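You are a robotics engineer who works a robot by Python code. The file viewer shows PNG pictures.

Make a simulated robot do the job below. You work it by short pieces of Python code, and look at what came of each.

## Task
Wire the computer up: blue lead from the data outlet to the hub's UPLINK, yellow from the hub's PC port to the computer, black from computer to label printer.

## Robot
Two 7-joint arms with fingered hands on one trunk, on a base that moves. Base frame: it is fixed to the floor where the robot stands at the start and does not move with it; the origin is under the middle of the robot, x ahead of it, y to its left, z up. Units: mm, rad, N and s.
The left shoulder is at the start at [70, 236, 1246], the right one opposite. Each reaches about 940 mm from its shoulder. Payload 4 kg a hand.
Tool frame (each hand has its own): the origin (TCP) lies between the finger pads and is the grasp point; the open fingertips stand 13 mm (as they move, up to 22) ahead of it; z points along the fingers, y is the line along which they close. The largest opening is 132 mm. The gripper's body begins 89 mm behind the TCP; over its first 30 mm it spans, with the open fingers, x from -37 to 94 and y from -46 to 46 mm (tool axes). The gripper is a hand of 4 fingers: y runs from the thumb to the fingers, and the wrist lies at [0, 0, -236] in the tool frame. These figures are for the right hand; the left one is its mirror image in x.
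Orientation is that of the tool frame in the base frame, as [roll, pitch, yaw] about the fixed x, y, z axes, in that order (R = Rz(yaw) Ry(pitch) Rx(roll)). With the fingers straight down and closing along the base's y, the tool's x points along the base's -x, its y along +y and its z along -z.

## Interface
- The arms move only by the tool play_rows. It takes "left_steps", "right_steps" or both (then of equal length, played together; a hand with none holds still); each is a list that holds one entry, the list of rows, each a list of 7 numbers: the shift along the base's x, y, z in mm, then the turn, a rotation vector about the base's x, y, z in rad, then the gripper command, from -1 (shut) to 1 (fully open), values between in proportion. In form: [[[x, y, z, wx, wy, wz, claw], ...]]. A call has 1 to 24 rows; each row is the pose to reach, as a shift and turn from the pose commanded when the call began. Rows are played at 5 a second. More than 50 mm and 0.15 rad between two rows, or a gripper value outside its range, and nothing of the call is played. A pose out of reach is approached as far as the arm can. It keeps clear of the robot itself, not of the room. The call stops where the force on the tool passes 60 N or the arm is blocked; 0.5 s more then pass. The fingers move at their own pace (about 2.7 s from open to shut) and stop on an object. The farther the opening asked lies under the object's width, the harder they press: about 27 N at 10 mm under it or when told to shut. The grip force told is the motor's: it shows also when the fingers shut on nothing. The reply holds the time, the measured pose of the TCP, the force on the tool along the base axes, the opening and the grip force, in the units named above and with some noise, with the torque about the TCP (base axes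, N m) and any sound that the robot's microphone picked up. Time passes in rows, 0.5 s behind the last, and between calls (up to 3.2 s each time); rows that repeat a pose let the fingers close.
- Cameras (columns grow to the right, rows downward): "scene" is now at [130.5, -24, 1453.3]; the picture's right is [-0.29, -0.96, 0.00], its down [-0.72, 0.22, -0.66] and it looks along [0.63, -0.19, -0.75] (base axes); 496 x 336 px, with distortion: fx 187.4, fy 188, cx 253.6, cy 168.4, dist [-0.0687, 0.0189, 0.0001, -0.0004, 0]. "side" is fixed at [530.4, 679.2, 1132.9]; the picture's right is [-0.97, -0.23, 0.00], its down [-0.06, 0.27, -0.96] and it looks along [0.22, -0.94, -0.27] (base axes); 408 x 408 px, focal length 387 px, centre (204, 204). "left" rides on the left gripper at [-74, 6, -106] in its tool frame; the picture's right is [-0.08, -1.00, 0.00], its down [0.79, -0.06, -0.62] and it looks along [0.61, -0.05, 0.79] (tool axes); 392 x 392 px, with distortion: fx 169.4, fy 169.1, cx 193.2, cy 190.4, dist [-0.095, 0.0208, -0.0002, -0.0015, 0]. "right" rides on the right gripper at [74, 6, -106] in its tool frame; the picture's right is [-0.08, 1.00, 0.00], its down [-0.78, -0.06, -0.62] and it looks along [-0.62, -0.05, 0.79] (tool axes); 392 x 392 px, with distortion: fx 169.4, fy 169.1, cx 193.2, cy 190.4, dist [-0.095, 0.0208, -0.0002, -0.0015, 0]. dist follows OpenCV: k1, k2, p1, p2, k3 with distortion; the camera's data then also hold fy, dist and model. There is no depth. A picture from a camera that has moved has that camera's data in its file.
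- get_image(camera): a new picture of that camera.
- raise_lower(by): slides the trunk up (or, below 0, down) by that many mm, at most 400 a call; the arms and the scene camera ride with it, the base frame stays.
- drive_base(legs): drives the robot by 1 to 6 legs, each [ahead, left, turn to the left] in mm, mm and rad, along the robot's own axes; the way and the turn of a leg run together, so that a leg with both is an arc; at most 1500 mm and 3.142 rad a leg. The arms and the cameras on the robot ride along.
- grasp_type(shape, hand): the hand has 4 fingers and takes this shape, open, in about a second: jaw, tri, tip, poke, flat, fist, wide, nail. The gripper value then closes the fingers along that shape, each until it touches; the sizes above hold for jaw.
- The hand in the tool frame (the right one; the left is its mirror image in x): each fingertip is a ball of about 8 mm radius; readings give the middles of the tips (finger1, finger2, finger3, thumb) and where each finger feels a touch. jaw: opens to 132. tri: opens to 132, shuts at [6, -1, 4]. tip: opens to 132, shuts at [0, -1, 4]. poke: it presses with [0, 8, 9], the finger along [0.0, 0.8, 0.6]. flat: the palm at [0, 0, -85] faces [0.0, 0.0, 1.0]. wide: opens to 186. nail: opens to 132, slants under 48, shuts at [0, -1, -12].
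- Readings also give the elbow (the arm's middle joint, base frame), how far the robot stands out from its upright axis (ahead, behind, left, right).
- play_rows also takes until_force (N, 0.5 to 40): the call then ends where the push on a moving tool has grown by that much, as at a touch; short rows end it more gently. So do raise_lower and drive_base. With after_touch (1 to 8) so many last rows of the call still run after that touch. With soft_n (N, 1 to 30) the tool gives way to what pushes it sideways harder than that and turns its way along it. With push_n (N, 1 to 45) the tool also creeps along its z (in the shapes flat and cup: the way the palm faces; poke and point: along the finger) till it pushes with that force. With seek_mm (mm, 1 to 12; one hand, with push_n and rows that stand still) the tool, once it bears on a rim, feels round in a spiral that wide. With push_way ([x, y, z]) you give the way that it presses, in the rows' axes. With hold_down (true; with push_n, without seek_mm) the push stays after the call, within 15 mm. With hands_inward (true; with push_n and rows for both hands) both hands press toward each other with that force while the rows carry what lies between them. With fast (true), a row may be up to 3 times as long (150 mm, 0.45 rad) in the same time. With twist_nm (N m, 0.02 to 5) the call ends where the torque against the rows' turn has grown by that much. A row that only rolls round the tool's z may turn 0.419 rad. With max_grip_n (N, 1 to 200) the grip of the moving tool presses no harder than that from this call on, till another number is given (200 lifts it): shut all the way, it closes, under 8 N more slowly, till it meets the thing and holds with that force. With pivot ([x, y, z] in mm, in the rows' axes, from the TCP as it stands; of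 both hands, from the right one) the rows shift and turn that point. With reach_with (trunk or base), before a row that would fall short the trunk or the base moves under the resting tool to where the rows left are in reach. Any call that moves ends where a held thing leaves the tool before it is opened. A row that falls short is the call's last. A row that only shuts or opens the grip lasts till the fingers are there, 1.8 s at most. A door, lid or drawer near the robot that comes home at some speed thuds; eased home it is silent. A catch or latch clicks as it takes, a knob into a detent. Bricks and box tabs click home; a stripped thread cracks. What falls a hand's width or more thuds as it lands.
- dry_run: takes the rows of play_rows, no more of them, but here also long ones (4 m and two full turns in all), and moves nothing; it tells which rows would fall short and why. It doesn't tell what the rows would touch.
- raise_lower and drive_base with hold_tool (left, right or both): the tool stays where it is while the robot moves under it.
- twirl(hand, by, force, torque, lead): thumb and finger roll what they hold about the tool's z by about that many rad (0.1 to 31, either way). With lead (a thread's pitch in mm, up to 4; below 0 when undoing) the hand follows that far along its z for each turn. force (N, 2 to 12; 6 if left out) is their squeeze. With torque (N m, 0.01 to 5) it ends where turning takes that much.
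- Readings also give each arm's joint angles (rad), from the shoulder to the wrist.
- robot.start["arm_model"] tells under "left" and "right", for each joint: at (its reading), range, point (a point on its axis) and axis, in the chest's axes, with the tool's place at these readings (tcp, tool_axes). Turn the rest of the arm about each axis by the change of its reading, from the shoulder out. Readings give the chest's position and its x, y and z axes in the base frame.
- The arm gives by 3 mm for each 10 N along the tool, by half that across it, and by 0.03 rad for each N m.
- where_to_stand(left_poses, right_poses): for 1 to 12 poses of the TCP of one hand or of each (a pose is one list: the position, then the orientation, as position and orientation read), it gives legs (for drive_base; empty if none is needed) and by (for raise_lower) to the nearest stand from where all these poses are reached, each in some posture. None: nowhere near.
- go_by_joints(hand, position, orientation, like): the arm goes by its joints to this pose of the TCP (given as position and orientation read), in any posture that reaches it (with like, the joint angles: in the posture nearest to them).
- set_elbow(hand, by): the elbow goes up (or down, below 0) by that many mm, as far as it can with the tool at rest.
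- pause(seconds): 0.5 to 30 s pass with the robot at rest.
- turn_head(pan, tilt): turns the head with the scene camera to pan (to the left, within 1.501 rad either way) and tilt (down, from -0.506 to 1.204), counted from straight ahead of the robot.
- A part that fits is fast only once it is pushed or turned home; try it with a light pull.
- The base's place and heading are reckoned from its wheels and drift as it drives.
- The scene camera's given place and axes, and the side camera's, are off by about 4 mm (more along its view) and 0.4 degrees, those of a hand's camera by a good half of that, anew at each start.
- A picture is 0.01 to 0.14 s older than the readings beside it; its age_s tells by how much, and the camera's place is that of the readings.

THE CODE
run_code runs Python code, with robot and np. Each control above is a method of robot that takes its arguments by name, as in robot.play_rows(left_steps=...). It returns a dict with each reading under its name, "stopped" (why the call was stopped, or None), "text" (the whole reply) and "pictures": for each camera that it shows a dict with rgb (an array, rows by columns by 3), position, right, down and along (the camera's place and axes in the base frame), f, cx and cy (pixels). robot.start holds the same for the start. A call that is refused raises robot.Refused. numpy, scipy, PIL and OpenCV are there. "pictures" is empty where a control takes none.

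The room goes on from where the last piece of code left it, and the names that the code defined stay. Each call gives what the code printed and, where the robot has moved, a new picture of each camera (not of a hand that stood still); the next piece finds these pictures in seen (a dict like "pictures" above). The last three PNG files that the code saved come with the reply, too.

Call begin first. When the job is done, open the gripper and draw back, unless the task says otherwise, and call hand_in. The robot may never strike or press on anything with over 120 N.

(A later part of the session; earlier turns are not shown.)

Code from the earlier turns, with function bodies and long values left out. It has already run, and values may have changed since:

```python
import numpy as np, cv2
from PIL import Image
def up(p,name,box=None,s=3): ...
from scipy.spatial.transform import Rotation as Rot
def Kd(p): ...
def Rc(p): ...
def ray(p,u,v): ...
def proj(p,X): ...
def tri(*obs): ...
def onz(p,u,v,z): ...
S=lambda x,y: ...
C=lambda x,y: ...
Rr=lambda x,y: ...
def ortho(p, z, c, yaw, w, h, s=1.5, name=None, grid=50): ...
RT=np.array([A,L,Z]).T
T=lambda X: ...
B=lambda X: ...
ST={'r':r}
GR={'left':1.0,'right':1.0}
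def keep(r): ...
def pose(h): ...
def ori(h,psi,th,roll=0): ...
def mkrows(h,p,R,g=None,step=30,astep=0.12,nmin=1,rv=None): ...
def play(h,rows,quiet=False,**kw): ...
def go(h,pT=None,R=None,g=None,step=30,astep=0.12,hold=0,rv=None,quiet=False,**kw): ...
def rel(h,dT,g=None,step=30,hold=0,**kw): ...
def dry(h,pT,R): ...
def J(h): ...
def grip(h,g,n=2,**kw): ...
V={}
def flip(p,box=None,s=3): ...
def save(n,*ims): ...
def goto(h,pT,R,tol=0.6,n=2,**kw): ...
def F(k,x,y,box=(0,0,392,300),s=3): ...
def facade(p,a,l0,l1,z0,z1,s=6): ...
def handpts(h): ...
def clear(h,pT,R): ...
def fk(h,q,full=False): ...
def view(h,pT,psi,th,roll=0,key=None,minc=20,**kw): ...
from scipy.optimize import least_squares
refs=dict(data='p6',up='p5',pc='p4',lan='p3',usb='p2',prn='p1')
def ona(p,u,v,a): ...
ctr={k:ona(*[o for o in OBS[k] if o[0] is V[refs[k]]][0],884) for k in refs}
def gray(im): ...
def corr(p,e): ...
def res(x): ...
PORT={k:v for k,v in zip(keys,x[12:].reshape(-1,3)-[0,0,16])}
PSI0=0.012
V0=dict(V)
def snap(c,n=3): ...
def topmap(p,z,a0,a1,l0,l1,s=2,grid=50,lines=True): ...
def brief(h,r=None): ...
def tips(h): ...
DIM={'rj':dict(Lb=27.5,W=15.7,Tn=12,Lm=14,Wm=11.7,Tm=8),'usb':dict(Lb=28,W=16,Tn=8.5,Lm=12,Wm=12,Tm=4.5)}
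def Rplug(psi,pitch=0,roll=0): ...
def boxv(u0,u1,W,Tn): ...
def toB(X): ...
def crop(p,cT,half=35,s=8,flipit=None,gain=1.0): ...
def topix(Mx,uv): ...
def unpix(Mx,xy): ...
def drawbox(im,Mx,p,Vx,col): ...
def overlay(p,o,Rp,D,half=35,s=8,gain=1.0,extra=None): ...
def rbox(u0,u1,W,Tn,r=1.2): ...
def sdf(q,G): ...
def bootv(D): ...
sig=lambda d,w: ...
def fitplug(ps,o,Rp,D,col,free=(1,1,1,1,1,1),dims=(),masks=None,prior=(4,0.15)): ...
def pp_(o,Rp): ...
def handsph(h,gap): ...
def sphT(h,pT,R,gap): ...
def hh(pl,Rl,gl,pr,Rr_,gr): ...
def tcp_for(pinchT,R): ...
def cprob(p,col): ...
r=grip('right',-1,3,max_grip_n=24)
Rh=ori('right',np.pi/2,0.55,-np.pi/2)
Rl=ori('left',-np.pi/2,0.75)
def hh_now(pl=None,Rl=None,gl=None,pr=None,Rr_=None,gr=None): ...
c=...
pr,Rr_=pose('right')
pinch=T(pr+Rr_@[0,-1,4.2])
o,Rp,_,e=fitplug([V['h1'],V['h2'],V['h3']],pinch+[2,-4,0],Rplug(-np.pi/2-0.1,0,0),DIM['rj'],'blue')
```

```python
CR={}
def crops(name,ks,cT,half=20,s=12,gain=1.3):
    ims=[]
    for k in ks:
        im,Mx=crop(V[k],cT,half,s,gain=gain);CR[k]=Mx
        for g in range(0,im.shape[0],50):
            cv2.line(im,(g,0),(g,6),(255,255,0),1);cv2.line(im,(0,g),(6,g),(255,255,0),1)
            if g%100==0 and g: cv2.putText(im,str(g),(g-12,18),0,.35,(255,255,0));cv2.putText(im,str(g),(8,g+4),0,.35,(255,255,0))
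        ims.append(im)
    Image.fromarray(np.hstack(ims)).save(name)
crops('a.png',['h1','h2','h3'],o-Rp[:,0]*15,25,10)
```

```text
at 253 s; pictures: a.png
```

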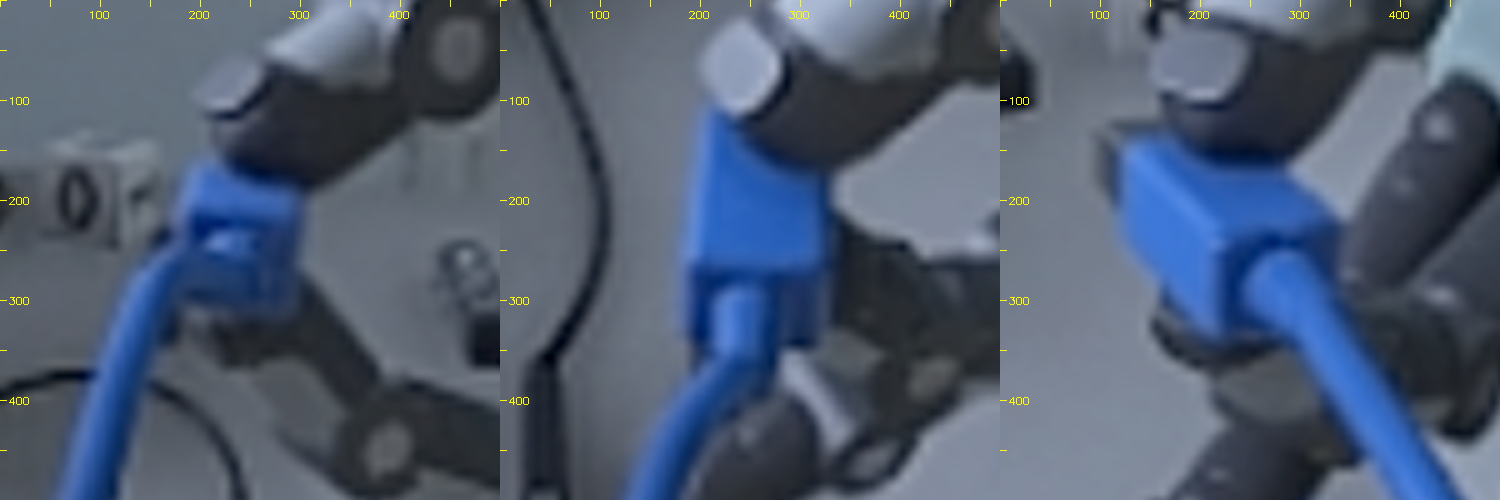

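```python
def corner(name,D,sh=0.3):
    # name: r/f (rear/front of body) or m (metal tip end), then t/b (n +/-), then l/r (w +/-)
    if name[0]=='m': u,W,Tn=D['Lm']-1,D['Wm'],D['Tm']
    elif name[0]=='k': u,W,Tn=0,D['Wm'],D['Tm']
    else: u,W,Tn=(-D['Lb']+sh if name[0]=='r' else -sh),D['W'],D['Tn']
    return np.array([u,{'l':1,'r':-1,'c':0}[name[2]]*(W/2-sh),{'t':1,'b':-1,'c':0}[name[1]]*(Tn/2-sh)])
def fitpts(marks,o,Rp,D,dims=(),prior=(10,0.3),shift=0.5):
    o=np.array(o,float);ks=list(marks)
    def un(x):
        D2=dict(D)
        for i,k in enumerate(dims): D2[k]=D[k]+x[6+i]
        return o+Rp@x[:3],Rp@Rot.from_rotvec(x[3:6]).as_matrix(),D2
    def res(x):
        o1,R1,D1=un(x);out=[];sh=x[6+len(dims):].reshape(-1,2)
        for i,k in enumerate(ks):
            for n,xy in marks[k].items():
                out+=list((proj(V[k],B(o1+R1@corner(n,D1)))+sh[i]-unpix(CR[k],xy))/0.4)
        return np.r_[out,x[:3]/np.array(prior[0]),x[3:6]/np.array(prior[1]),x[6:6+len(dims)]/3,sh.ravel()/shift]
    so=least_squares(res,np.zeros(6+len(dims)+2*len(ks)),loss='soft_l1')
    n=2*sum(len(m) for m in marks.values())
    sd=np.sqrt(np.diag(np.linalg.inv(so.jac.T@so.jac)))
    print('rms px %.2f'%(so.fun[:n].std()*.4),'shifts',so.x[6+len(dims):],'sd',sd[:3],sd[3:6]*57.3)
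    return un(so.x)
marks={'h1':dict(rtl=(175,207),rtr=(301,222),rbr=(290,318),ftl=(195,160)),
'h2':dict(rtl=(186,262),rtr=(330,274),rbr=(320,352),rbl=(184,342),ftl=(207,105)),
'h3':dict(rtl=(217,236),rtr=(342,222),rbl=(203,340),ftl=(122,140),fbl=(114,225))}
o,Rp,D=fitpts(marks,o,Rp,DIM['rj'],dims=('Lb','W','Tn'));pp_(o,Rp);print(D)
save('a.png',*[overlay(V[k],o,Rp,D,30,8)[0] for k in ['h1','h2','h3']])
```

```text
rms px 0.22 shifts [ 0.28  0.28 -1.17 -0.29  0.29 -0.01] sd [1.68 0.74 0.99] [1.13 1.26 0.89]
plug o [757.29 165.71 887.16] psi -1.522 pitch 0.010 roll 0.064
{'Lb': np.float64(25.242748883389652), 'W': np.float64(14.466383680934696), 'Tn': np.float64(11.613844449482611), 'Lm': 12.5, 'Wm': 11.7, 'Tm': 8}
at 253 s; pictures: a.png
```

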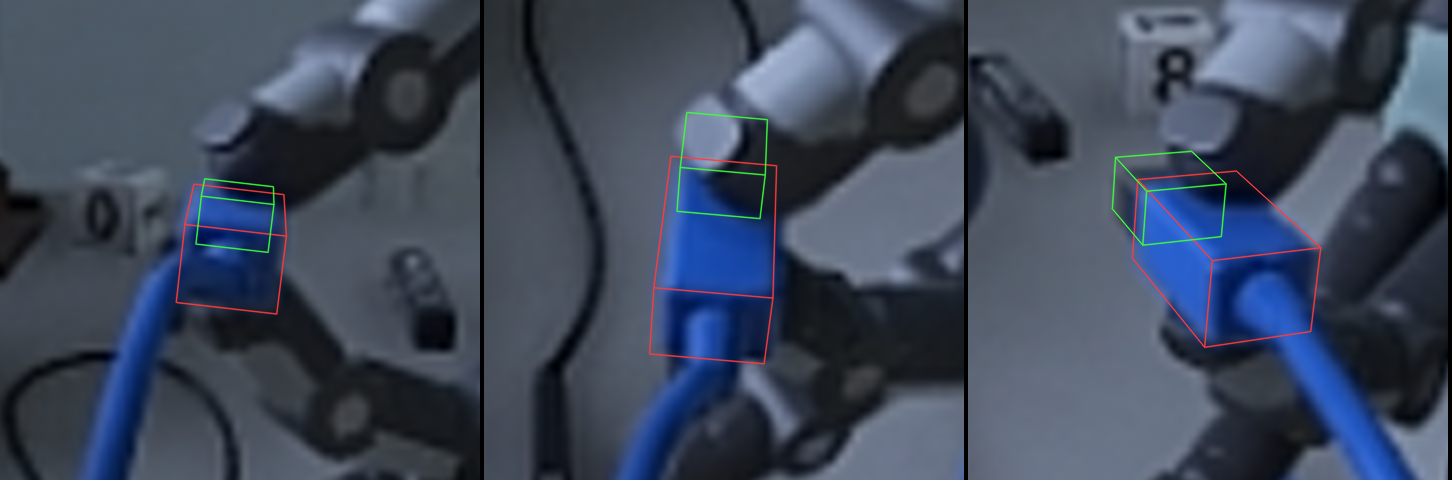

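```python
DIM['rj']=dict(Lb=25.6,W=14.6,Tn=11.4,Lm=12.5,Wm=11.7,Tm=8)
def handsph(h,gap,crept=True):
    S_=[]
    def chain(*pts):
        for (p,r1),(q,r2) in zip(pts[:-1],pts[1:]):
            for t in np.linspace(0,1,5): S_.append(np.r_[np.array(p)*(1-t)+np.array(q)*t,r1*(1-t)+r2*t])
    y=gap/2
    chain(([0,y+8,5],8.5),([0,y+26,-8],10),([0,y+34,-36],11),([0,26,-88],12))
    chain(([0,-y-9,3],9.5),([0,-y-20,-18],11),([0,-y-34,-46],13),([0,-26,-90],14))
    for x_ in(-23,23): chain(([x_,99,-8],9),([x_,82,-22],10),([x_,64,-46],11),([x_,26,-88],12))
    if crept:
        for x_ in(-23,23): chain(([x_,78,4.5],8.5),([x_,68,-16],10),([x_,58,-42],11))
    for x_ in(-13,13):
        for y_ in(-21,0,21): S_.append([x_,y_,-112,25])
    S_+=[[0,0,-140,38],[0,0,-180,36],[0,0,-236,50],[78,6,-108,22]]
    S_=np.array(S_)
    if h=='left':S_[:,0]*=-1
    return S_
def grip_ori(h,Rp,th):
    # tool orientation (base frame) for a pinch across the plug's width, leaning back by th
    u,w,n=(RT@Rp).T
    z=-np.cos(th)*n+np.sin(th)*u;x_=np.cos(th)*u+np.sin(th)*n
    if h=='right':x_=-x_
    return np.array([x_,np.cross(z,x_),z]).T
TH=0.8
Rl=grip_ori('left',Rp,TH);tl=tcp_for(o-Rp[:,0]*19.5,Rl);print(tl,hh_now(tl,Rl,14))
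zl=T(Rl[:,2])
go('left',tl-zl*45,Rl,g=-0.5,quiet=True)
goto('left',tl-zl*18,Rl,tol=1.0);V['h4']=snap('left')
goto('left',tl,Rl,step=4,until_force=3,n=1);V['h5']=snap('left')
save('a.png',*[overlay(V[k],o,Rp,DIM['rj'],35,10,extra=tips('left')[[1,3]] if k=='h5' else None,gain=1.3)[0] for k in ['h4','h5']])
save('b.png',overlay(snap('right'),o,Rp,DIM['rj'],45,8,gain=1.3)[0],crop(snap('side'),o,35,10,gain=1.3)[0])
```

```text
[755.53 188.05 889.69] (np.float64(3.3), (0, 0), np.float64(17.1))
left T [755.89 200.5  901.4 ] psi -1.529 th 0.808 roll 0.060 F [-0.28 -0.1   0.2 ] gap 31.7 grip 0.0 t 256.2
left T [753.4  189.43 888.1 ] psi -1.520 th 0.814 roll 0.064 F [ 0.28 -0.75 -0.2 ] gap 31.7 grip 0.0 t 258.2
at 258 s; pictures: scene, left, side, a.png, b.png
```

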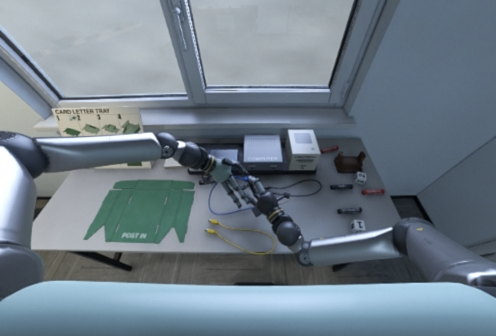

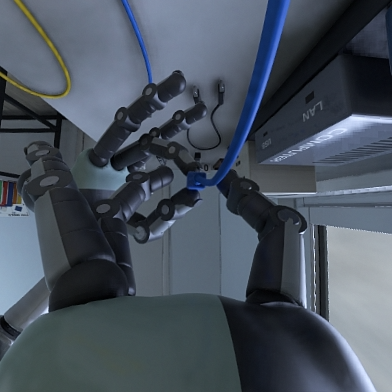

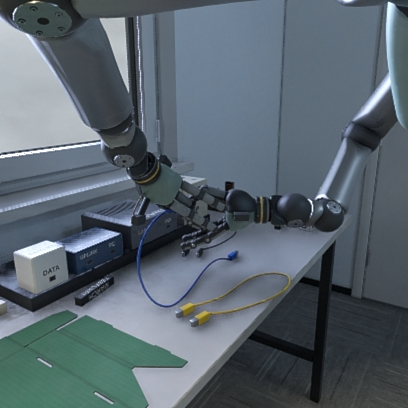

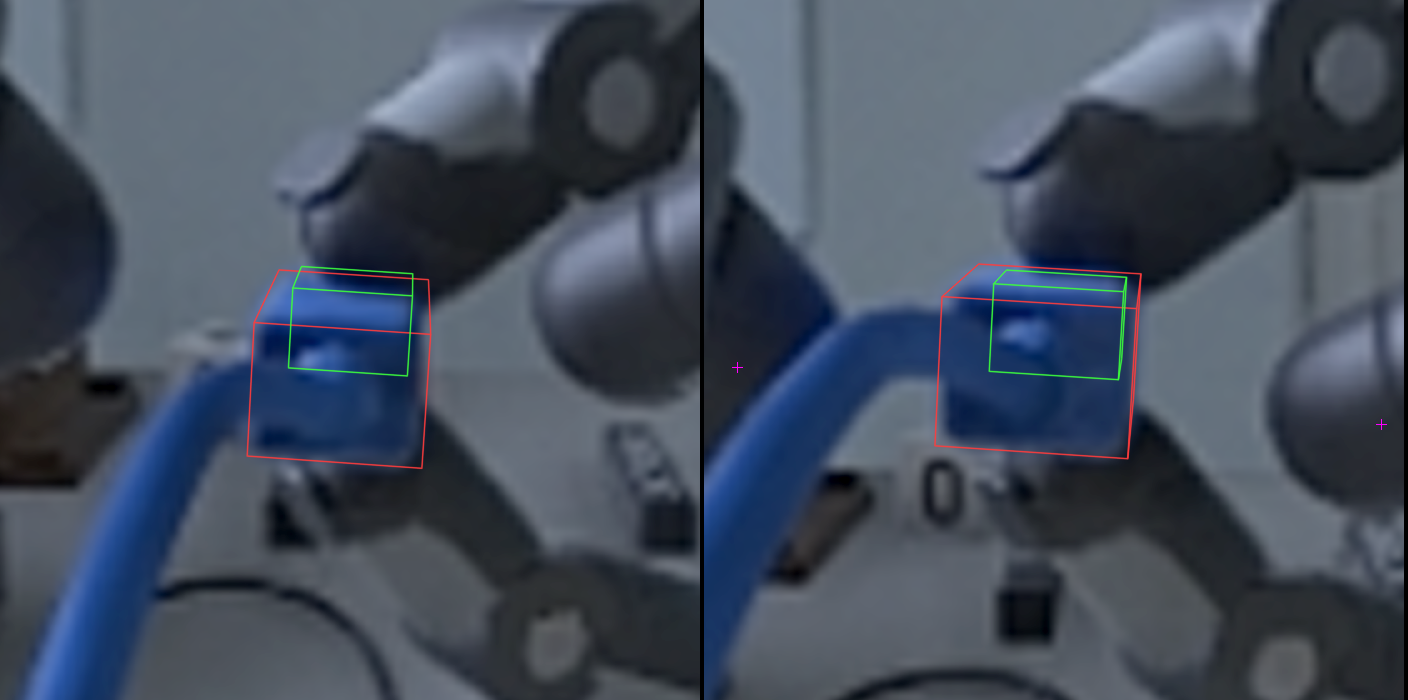

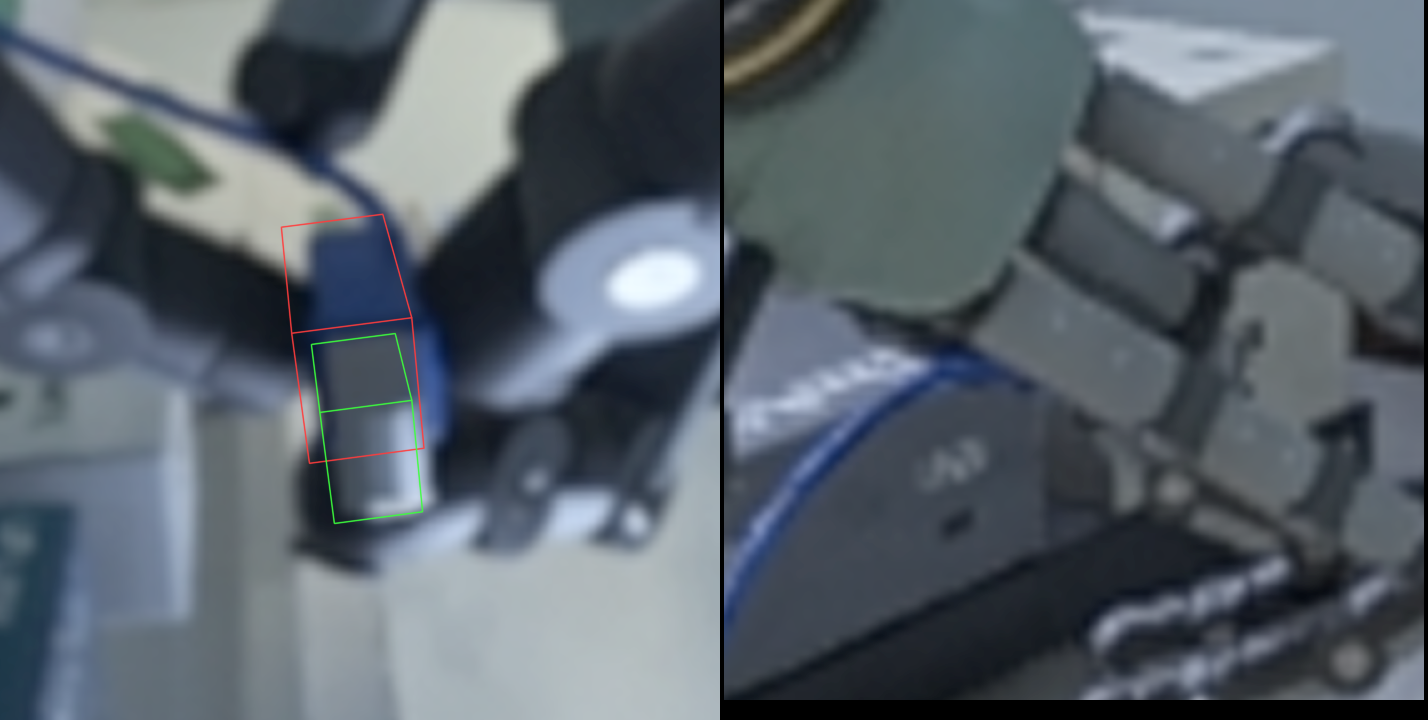

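```python
rel('left',[1.8,-1,1.4],g=-0.68,hold=3)
V['h6']=snap('left')
save('a.png',overlay(V['h6'],o,Rp,DIM['rj'],35,12,extra=np.r_[tips('left')[[1,3]],[o-Rp[:,0]*19.5]],gain=1.3)[0])
print((tips('left')[[1,3]]-o)@Rp)
```

```text
left T [755.43 188.59 891.  ] psi -1.520 th 0.814 roll 0.064 F [ 0.2   0.61 -1.  ] gap 18.9 grip 0.1 t 259.3
[[-18.97 -18.19  -0.35]
 [-20.04  19.11   0.48]]
at 259 s; pictures: scene, left, side, a.png
```

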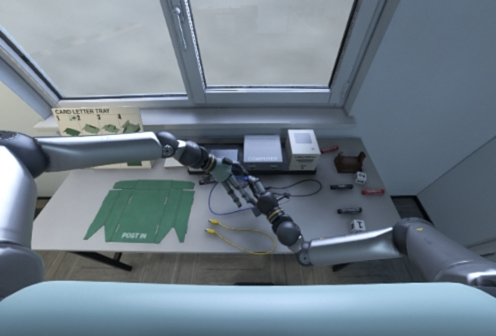

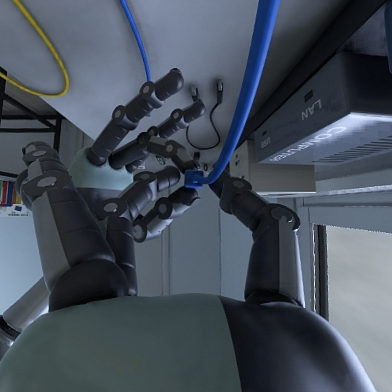

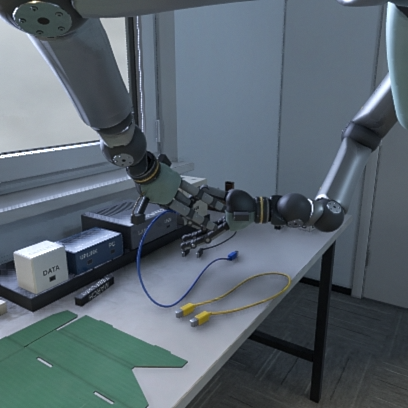

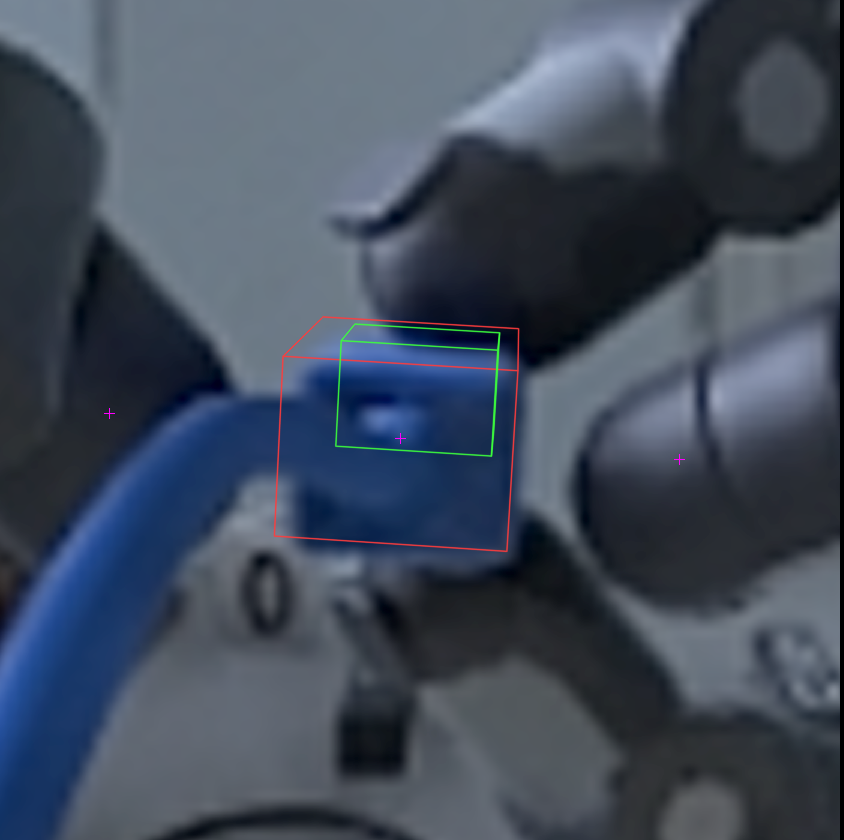

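```python
r=grip('left',-0.92,6,max_grip_n=25);brief('left');print(r.get('left_touch'),r['left_fingertips'],r['right_wrist_force'])
r=grip('left',-0.92,6);brief('left');print(r.get('left_touch'),r['left_fingertips'],r['right_wrist_force'])
V['h7']=snap('left')
save('a.png',overlay(V['h7'],o,Rp,DIM['rj'],35,12,extra=np.r_[tips('left')[[1,3]],[o-Rp[:,0]*19.5]],gain=1.3)[0])
```

```text
left T [755.21 188.29 890.7 ] psi -1.520 th 0.814 roll 0.064 F [-0.13 -0.8  -0.2 ] gap 11.5 grip 17.1 t 261.5
[None, [0.0, 7.7, 5.0], None, [0.6, -7.2, 3.4]] [[-22.6, 80.0, 2.5], [-0.4, 12.3, 5.8], [23.0, 79.2, 2.1], [-0.2, -13.7, 3.4]] [0.4, 0.4, 1.3]
left T [755.21 188.29 890.7 ] psi -1.520 th 0.814 roll 0.064 F [-1.36 -1.79  0.  ] gap 11.5 grip 17.1 t 262.8
[None, [-0.1, 7.2, 4.7], None, [0.5, -6.9, 2.7]] [[-22.9, 77.9, 4.2], [-0.4, 12.3, 5.8], [22.6, 79.3, 2.4], [-0.2, -13.7, 3.4]] [1.2, 0.6, 1.3]
at 263 s; pictures: scene, left, side, a.png
```

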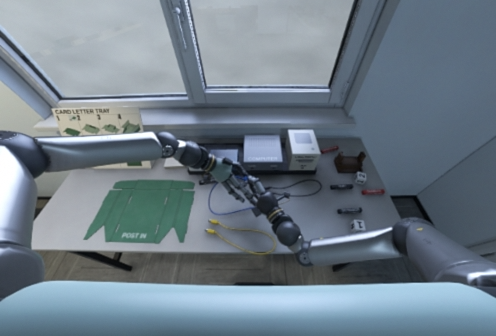

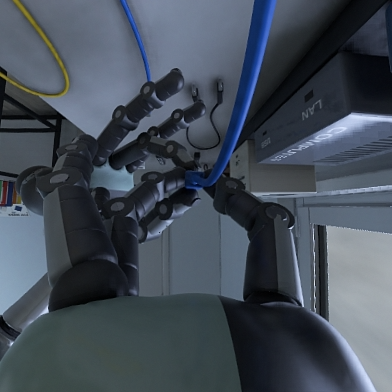

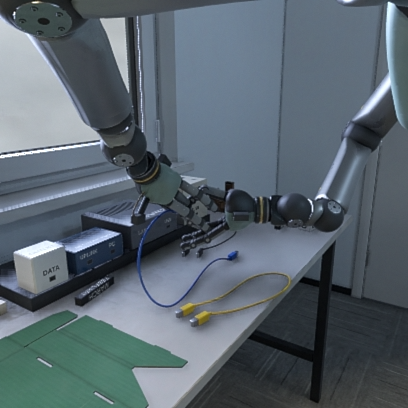

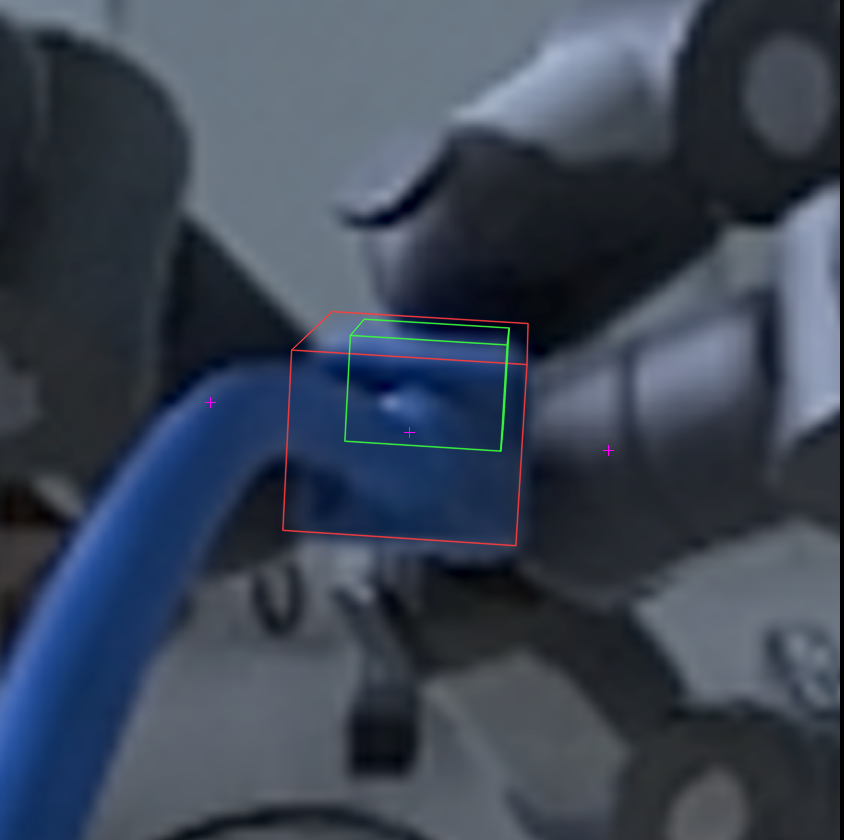

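```python
r=grip('right',-0.62,4);brief('right');brief('left')
r=rel('right',[-8,-45,0],step=8,until_force=4,hold=1);brief('left');print(r.get('left_touch'),r['left_fingertips'])
V['h8']=snap('left');V['h8r']=snap('right')
save('a.png',overlay(V['h8'],o,Rp,DIM['rj'],30,12,gain=1.3)[0],overlay(V['h8r'],o,Rp,DIM['rj'],30,12,gain=1.3)[0])
```

```text
right T [749.25 170.81 886.2 ] psi -0.115 th 1.572 roll -1.570 F [ 0.96 -0.28 -0.2 ] gap 24.8 grip 0.1 t 264.8
left T [755.43 188.59 890.9 ] psi -1.520 th 0.814 roll 0.064 F [ 0.21 -0.56  0.4 ] gap 11.5 grip 17.3 t 264.8
right T [742.44 125.25 887.5 ] psi -0.115 th 1.572 roll -1.570 F [-0.6  -0.12  0.  ] gap 24.8 grip 0.1 t 267.0
left T [755.4  188.36 890.9 ] psi -1.520 th 0.814 roll 0.064 F [0.62 0.34 0.1 ] gap 11.5 grip 16.7 t 267.0
[None, [-0.4, 6.4, 4.8], None, [-0.4, -7.4, 3.7]] [[-22.9, 77.9, 4.2], [-0.4, 12.3, 5.8], [22.6, 79.3, 2.4], [-0.2, -13.7, 3.4]]
at 267 s; pictures: scene, right, side, a.png
```

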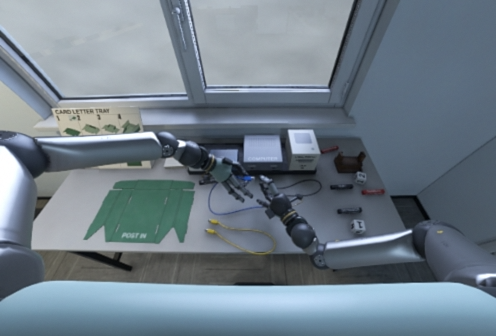

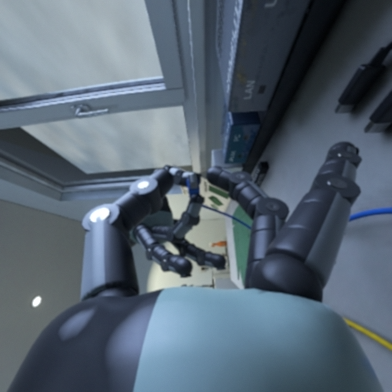

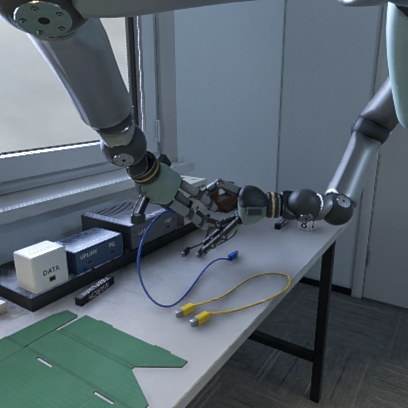

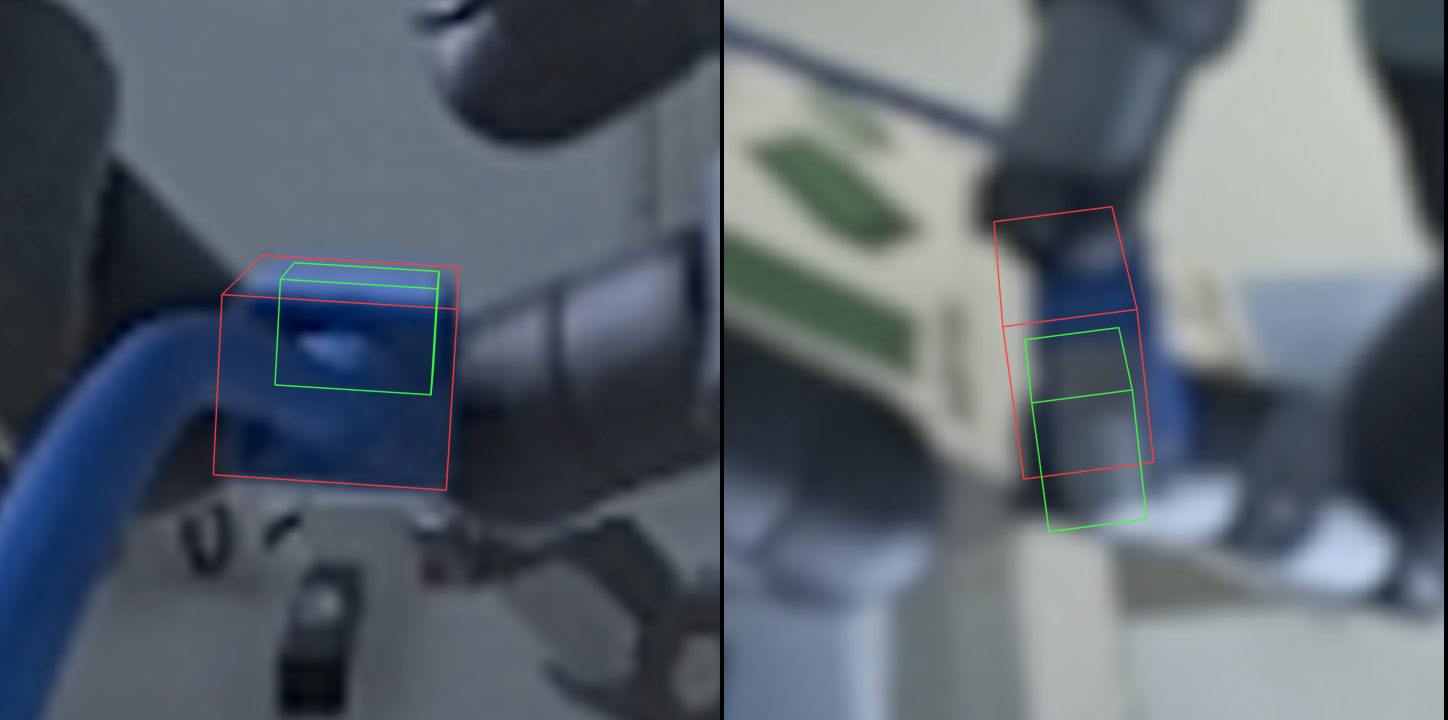

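```python
def cam_frame(p): return T(p['position']),RT.T@Rc(p)
def to_cam(p,o,Rp):
    c,R=cam_frame(p);return (o-c)@R,R.T@Rp
def from_cam(p,oc,Rc_):
    c,R=cam_frame(p);return c+R@oc,R@Rc_
HOLD={'left':to_cam(V['h8'],o+np.array([-0.9,0,-0.5]),Rp)}
go('right',[720,40,900],Rh,quiet=True)
go('right',[700,-60,930],ori('right',1.2,0.5),g=-0.3)
def plug_move(h,p,oT,RpT):
    # tool pose that brings the held plug (as seen in picture p, taken at the present pose) to oT,RpT
    o_,Rp_=from_cam(p,*HOLD[h]);t,R=pose(h);dR=RpT@Rp_.T
    return oT+dR@(T(t)-o_),RT@dR@RT.T@R
p=snap('left')
Rt=Rplug(PSI0)
t1,R1=plug_move('left',p,np.array([800,330,850.]),Rplug(-0.6))
t2,R2=plug_move('left',p,PORT['data']+[-45,0,12],Rt)
go('left',t1,R1,step=12,astep=0.08)
go('left',t2,R2,step=10,astep=0.06,hold=3)
V['n1']=snap('left');o,Rp=from_cam(V['n1'],*HOLD['left']);pp_(o,Rp)
def portpts(k,D):
    return PORT[k]+np.array([[0,a*(D['Wm']/2+.5),b*(D['Tm']/2+.5)] for a in(-1,1) for b in(-1,1)])
save('a.png',overlay(V['n1'],o,Rp,DIM['rj'],35,12,gain=1.3,extra=portpts('data',DIM['rj']))[0],overlay(snap('side'),o,Rp,DIM['rj'],35,12,gain=1.3)[0])
```

```text
right T [699.54 -57.89 928.2 ] psi 1.202 th 0.495 roll -0.001 F [ 0.21 -0.56  0.7 ] gap 45.6 grip 0.1 t 272.0
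left T [782.11 344.54 853.5 ] psi -0.598 th 0.797 roll 0.006 F [ 0.13 -0.91 -0.8 ] gap 11.5 grip 16.5 t 275.3
left T [815.34 424.28 804.2 ] psi 0.011 th 0.799 roll -0.000 F [ 0.42 -0.27  0.2 ] gap 11.5 grip 17.1 t 278.1
plug o [838.45 425.13 801.33] psi 0.013 pitch -0.002 roll 0.001
at 278 s; pictures: scene, right, left, side, a.png
```

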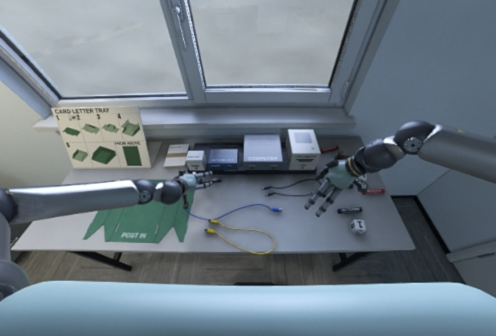

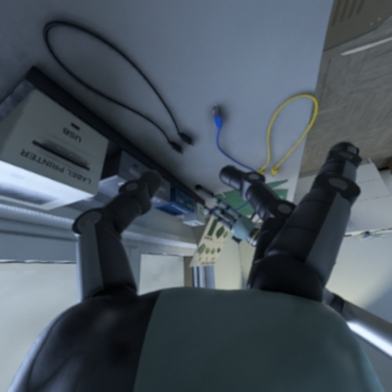

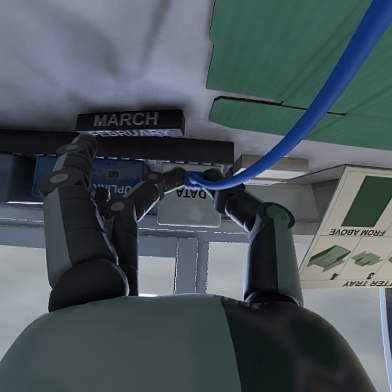

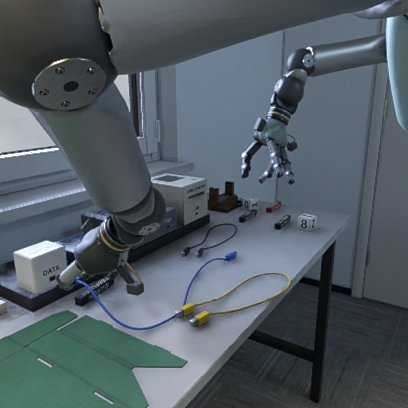

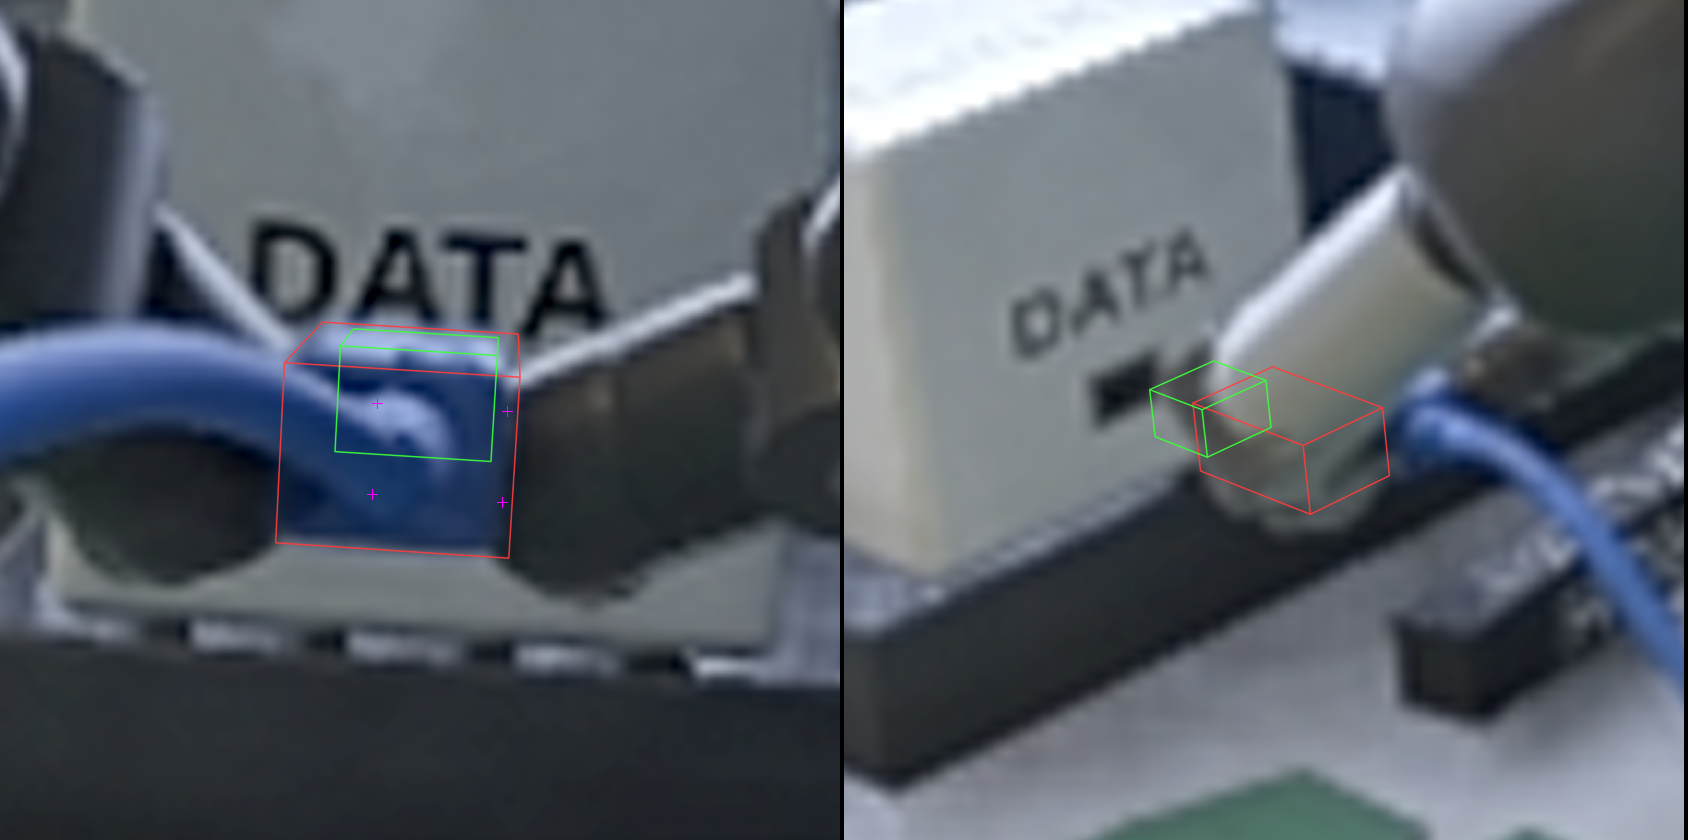

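```python
def port_seen(p,k,w=None,z0=9,z1=24,show=False):
    c=ctr[k];w=w or (13 if k!='pc' else 10);s=4;Pk=PORT[k]
    tp=gray(facade(V0[refs[k]],884,c[1]+w,c[1]-w,c[2]+z0,c[2]+z1,s))
    im=gray(facade(p,Pk[0],Pk[1]+w+6,Pk[1]-w-6,Pk[2]+z0-6,Pk[2]+z1+6,s))
    m=cv2.matchTemplate(im,tp,cv2.TM_CCOEFF_NORMED);_,mx,_,(x,y)=cv2.minMaxLoc(m)
    x=int(np.clip(x,1,m.shape[1]-2));y=int(np.clip(y,1,m.shape[0]-2))
    dx=.5*(m[y,x-1]-m[y,x+1])/(m[y,x-1]-2*m[y,x]+m[y,x+1]);dy=.5*(m[y-1,x]-m[y+1,x])/(m[y-1,x]-2*m[y,x]+m[y+1,x])
    return Pk+np.array([0,-((x+dx)/s-6),-((y+dy)/s-6)]),mx
def aim(h,k,D,p=None):
    p=p or snap(h);o,Rp=from_cam(p,*HOLD[h]);Ps,mx=port_seen(p,k);tip=o+Rp[:,0]*D['Lm']
    e=(tip-Ps)@Rplug(PSI0);eu=Rot.from_matrix(Rp).as_euler('ZYX')
    print('tip-port',e,'match %.2f'%mx,'shift',(Ps-PORT[k])[1:],'psi %.3f pitch %.3f roll %.3f'%(eu[0]-PSI0,-eu[1],eu[2]))
    return e,p,o,Rp,Ps
D=DIM['rj']
t,R=plug_move('left',V['n1'],PORT['data']+[-12.5-9,-0.2,0],Rt)
go('left',t,R,step=4,hold=3,until_force=3)
e,p,o,Rp,Ps=aim('left','data',D);V['n2']=p
crops('b.png',['n2'],o-Rp[:,0]*15,25,16)
save('a.png',overlay(p,o,Rp,D,35,12,gain=1.3,extra=portpts('data',D)+Ps-PORT['data'])[0],crop(snap('side'),o,35,12,gain=1.3)[0])
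```

```text
left T [837.21 423.16 792.2 ] psi 0.011 th 0.799 roll -0.000 F [-0.34  0.62 -0.4 ] gap 11.5 grip 17.3 t 280.3
tip-port [-11.86  -2.58   0.23] match 0.96 shift [ 0.63 -0.03] psi -0.000 pitch -0.002 roll -0.001
at 280 s; pictures: scene, left, side, b.png, a.png
```

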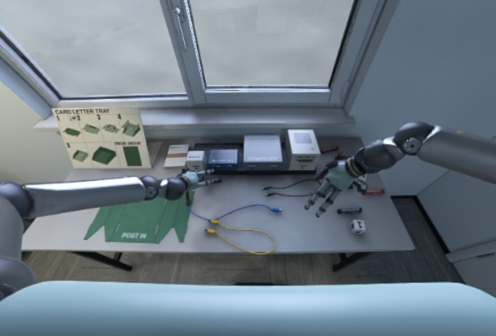

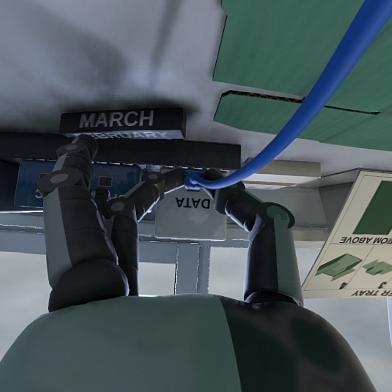

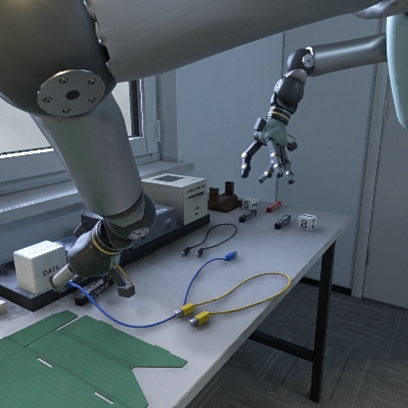

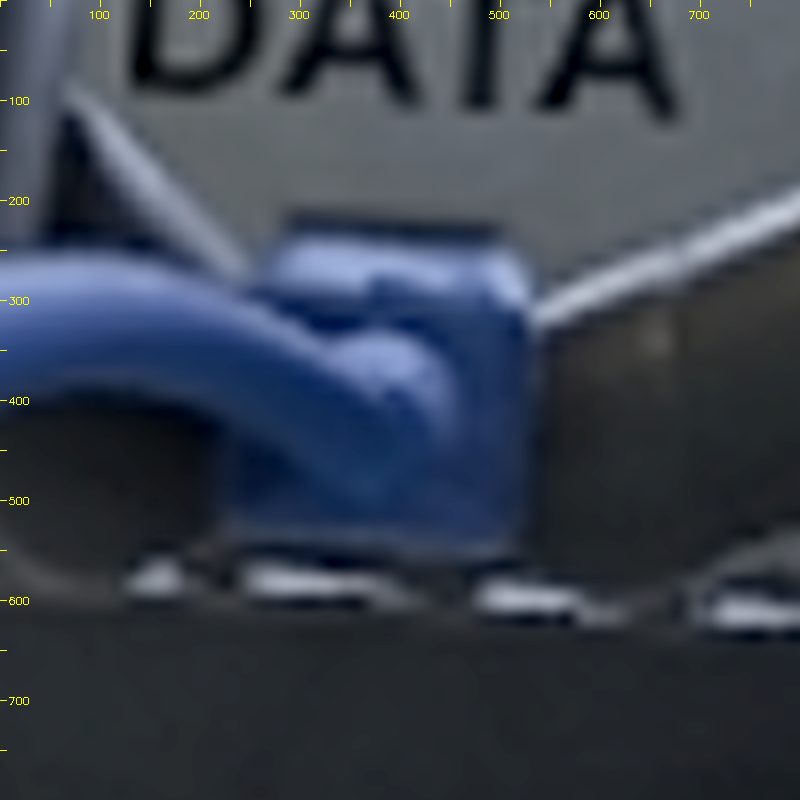

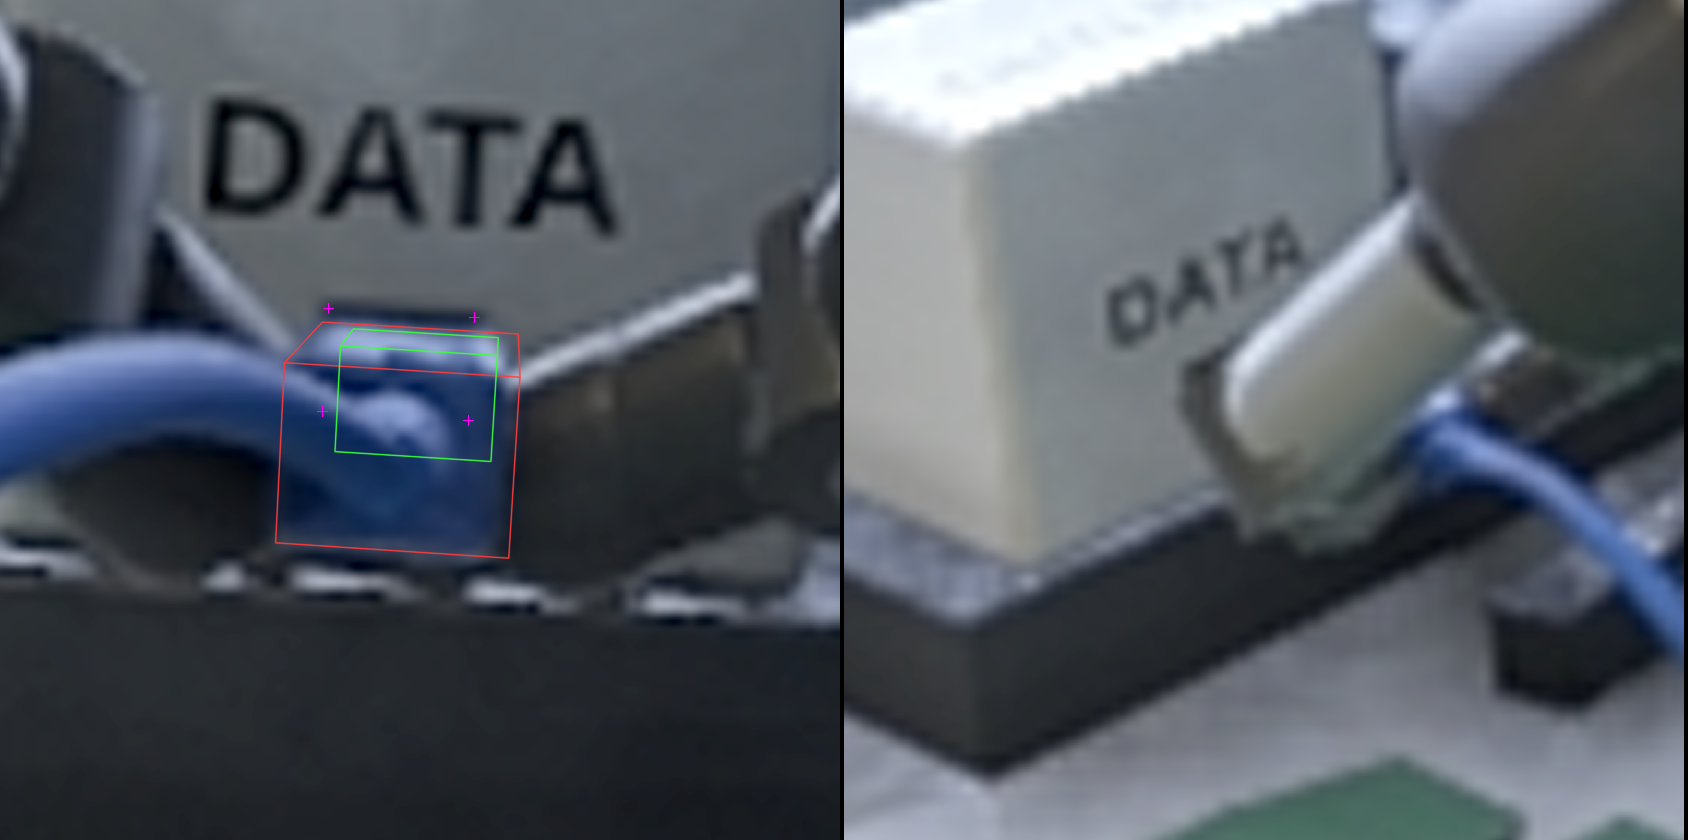

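```python
marks={'n2':dict(rtr=(533,312),rbl=(220,535),rbr=(515,557),ftl=(279,232),ftr=(522,247))}
o2,Rp2,_=fitpts(marks,o,Rp,D,prior=([0.7,3,3],0.05),shift=0.01);pp_(o2,Rp2);pp_(o,Rp)
HOLD['left']=to_cam(V['n2'],o2,Rp2)
e,p,o,Rp,Ps=aim('left','data',D,V['n2'])
def nudge(h,e,gap,Rp=None,**kw):
    # shift so that the tip stands 'gap' mm before the socket; with Rp also level the plug about its tip
    d=Rplug(PSI0)@(np.array([-gap,0,0])-e);w=np.zeros(3)
    if Rp is not None:
        dR=Rplug(PSI0)@Rp.T;w=Rot.from_matrix(dR).as_rotvec();arm=-Rp[:,0]*34;d=d+dR@arm-arm
    n=int(max(1,np.ceil(np.linalg.norm(d)/4),np.ceil(np.linalg.norm(w)/.05)))
    rows=[list(map(float,np.r_[B(d)*k/n,B(w)*k/n,GR[h]])) for k in range(1,n+1)]
    return play(h,rows+[rows[-1]]*3,**kw)
nudge('left',e,5,Rp)
e,p,o,Rp,Ps=aim('left','data',D)
save('a.png',overlay(p,o,Rp,D,35,12,gain=1.3,extra=portpts('data',D)+Ps-PORT['data'])[0])
```

```text
rms px 0.31 shifts [0. 0.] sd [0.69 0.34 0.28] [1.19 0.96 0.92]
plug o [858.88 423.36 790.89] psi 0.025 pitch 0.036 roll -0.004
plug o [859.   422.55 790.32] psi 0.012 pitch -0.002 roll -0.001
tip-port [-11.97  -1.61   1.27] match 0.96 shift [ 0.63 -0.03] psi 0.013 pitch 0.036 roll -0.004
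left T [845.11 425.14 790.9 ] psi -0.006 th 0.767 roll 0.000 F [0.6  0.12 0.  ] gap 11.5 grip 16.9 t 281.5
tip-port [-3.61  0.46 -0.74] match 0.96 shift [ 0.59 -0.52] psi -0.007 pitch 0.003 roll -0.002
at 282 s; pictures: scene, left, side, a.png
```

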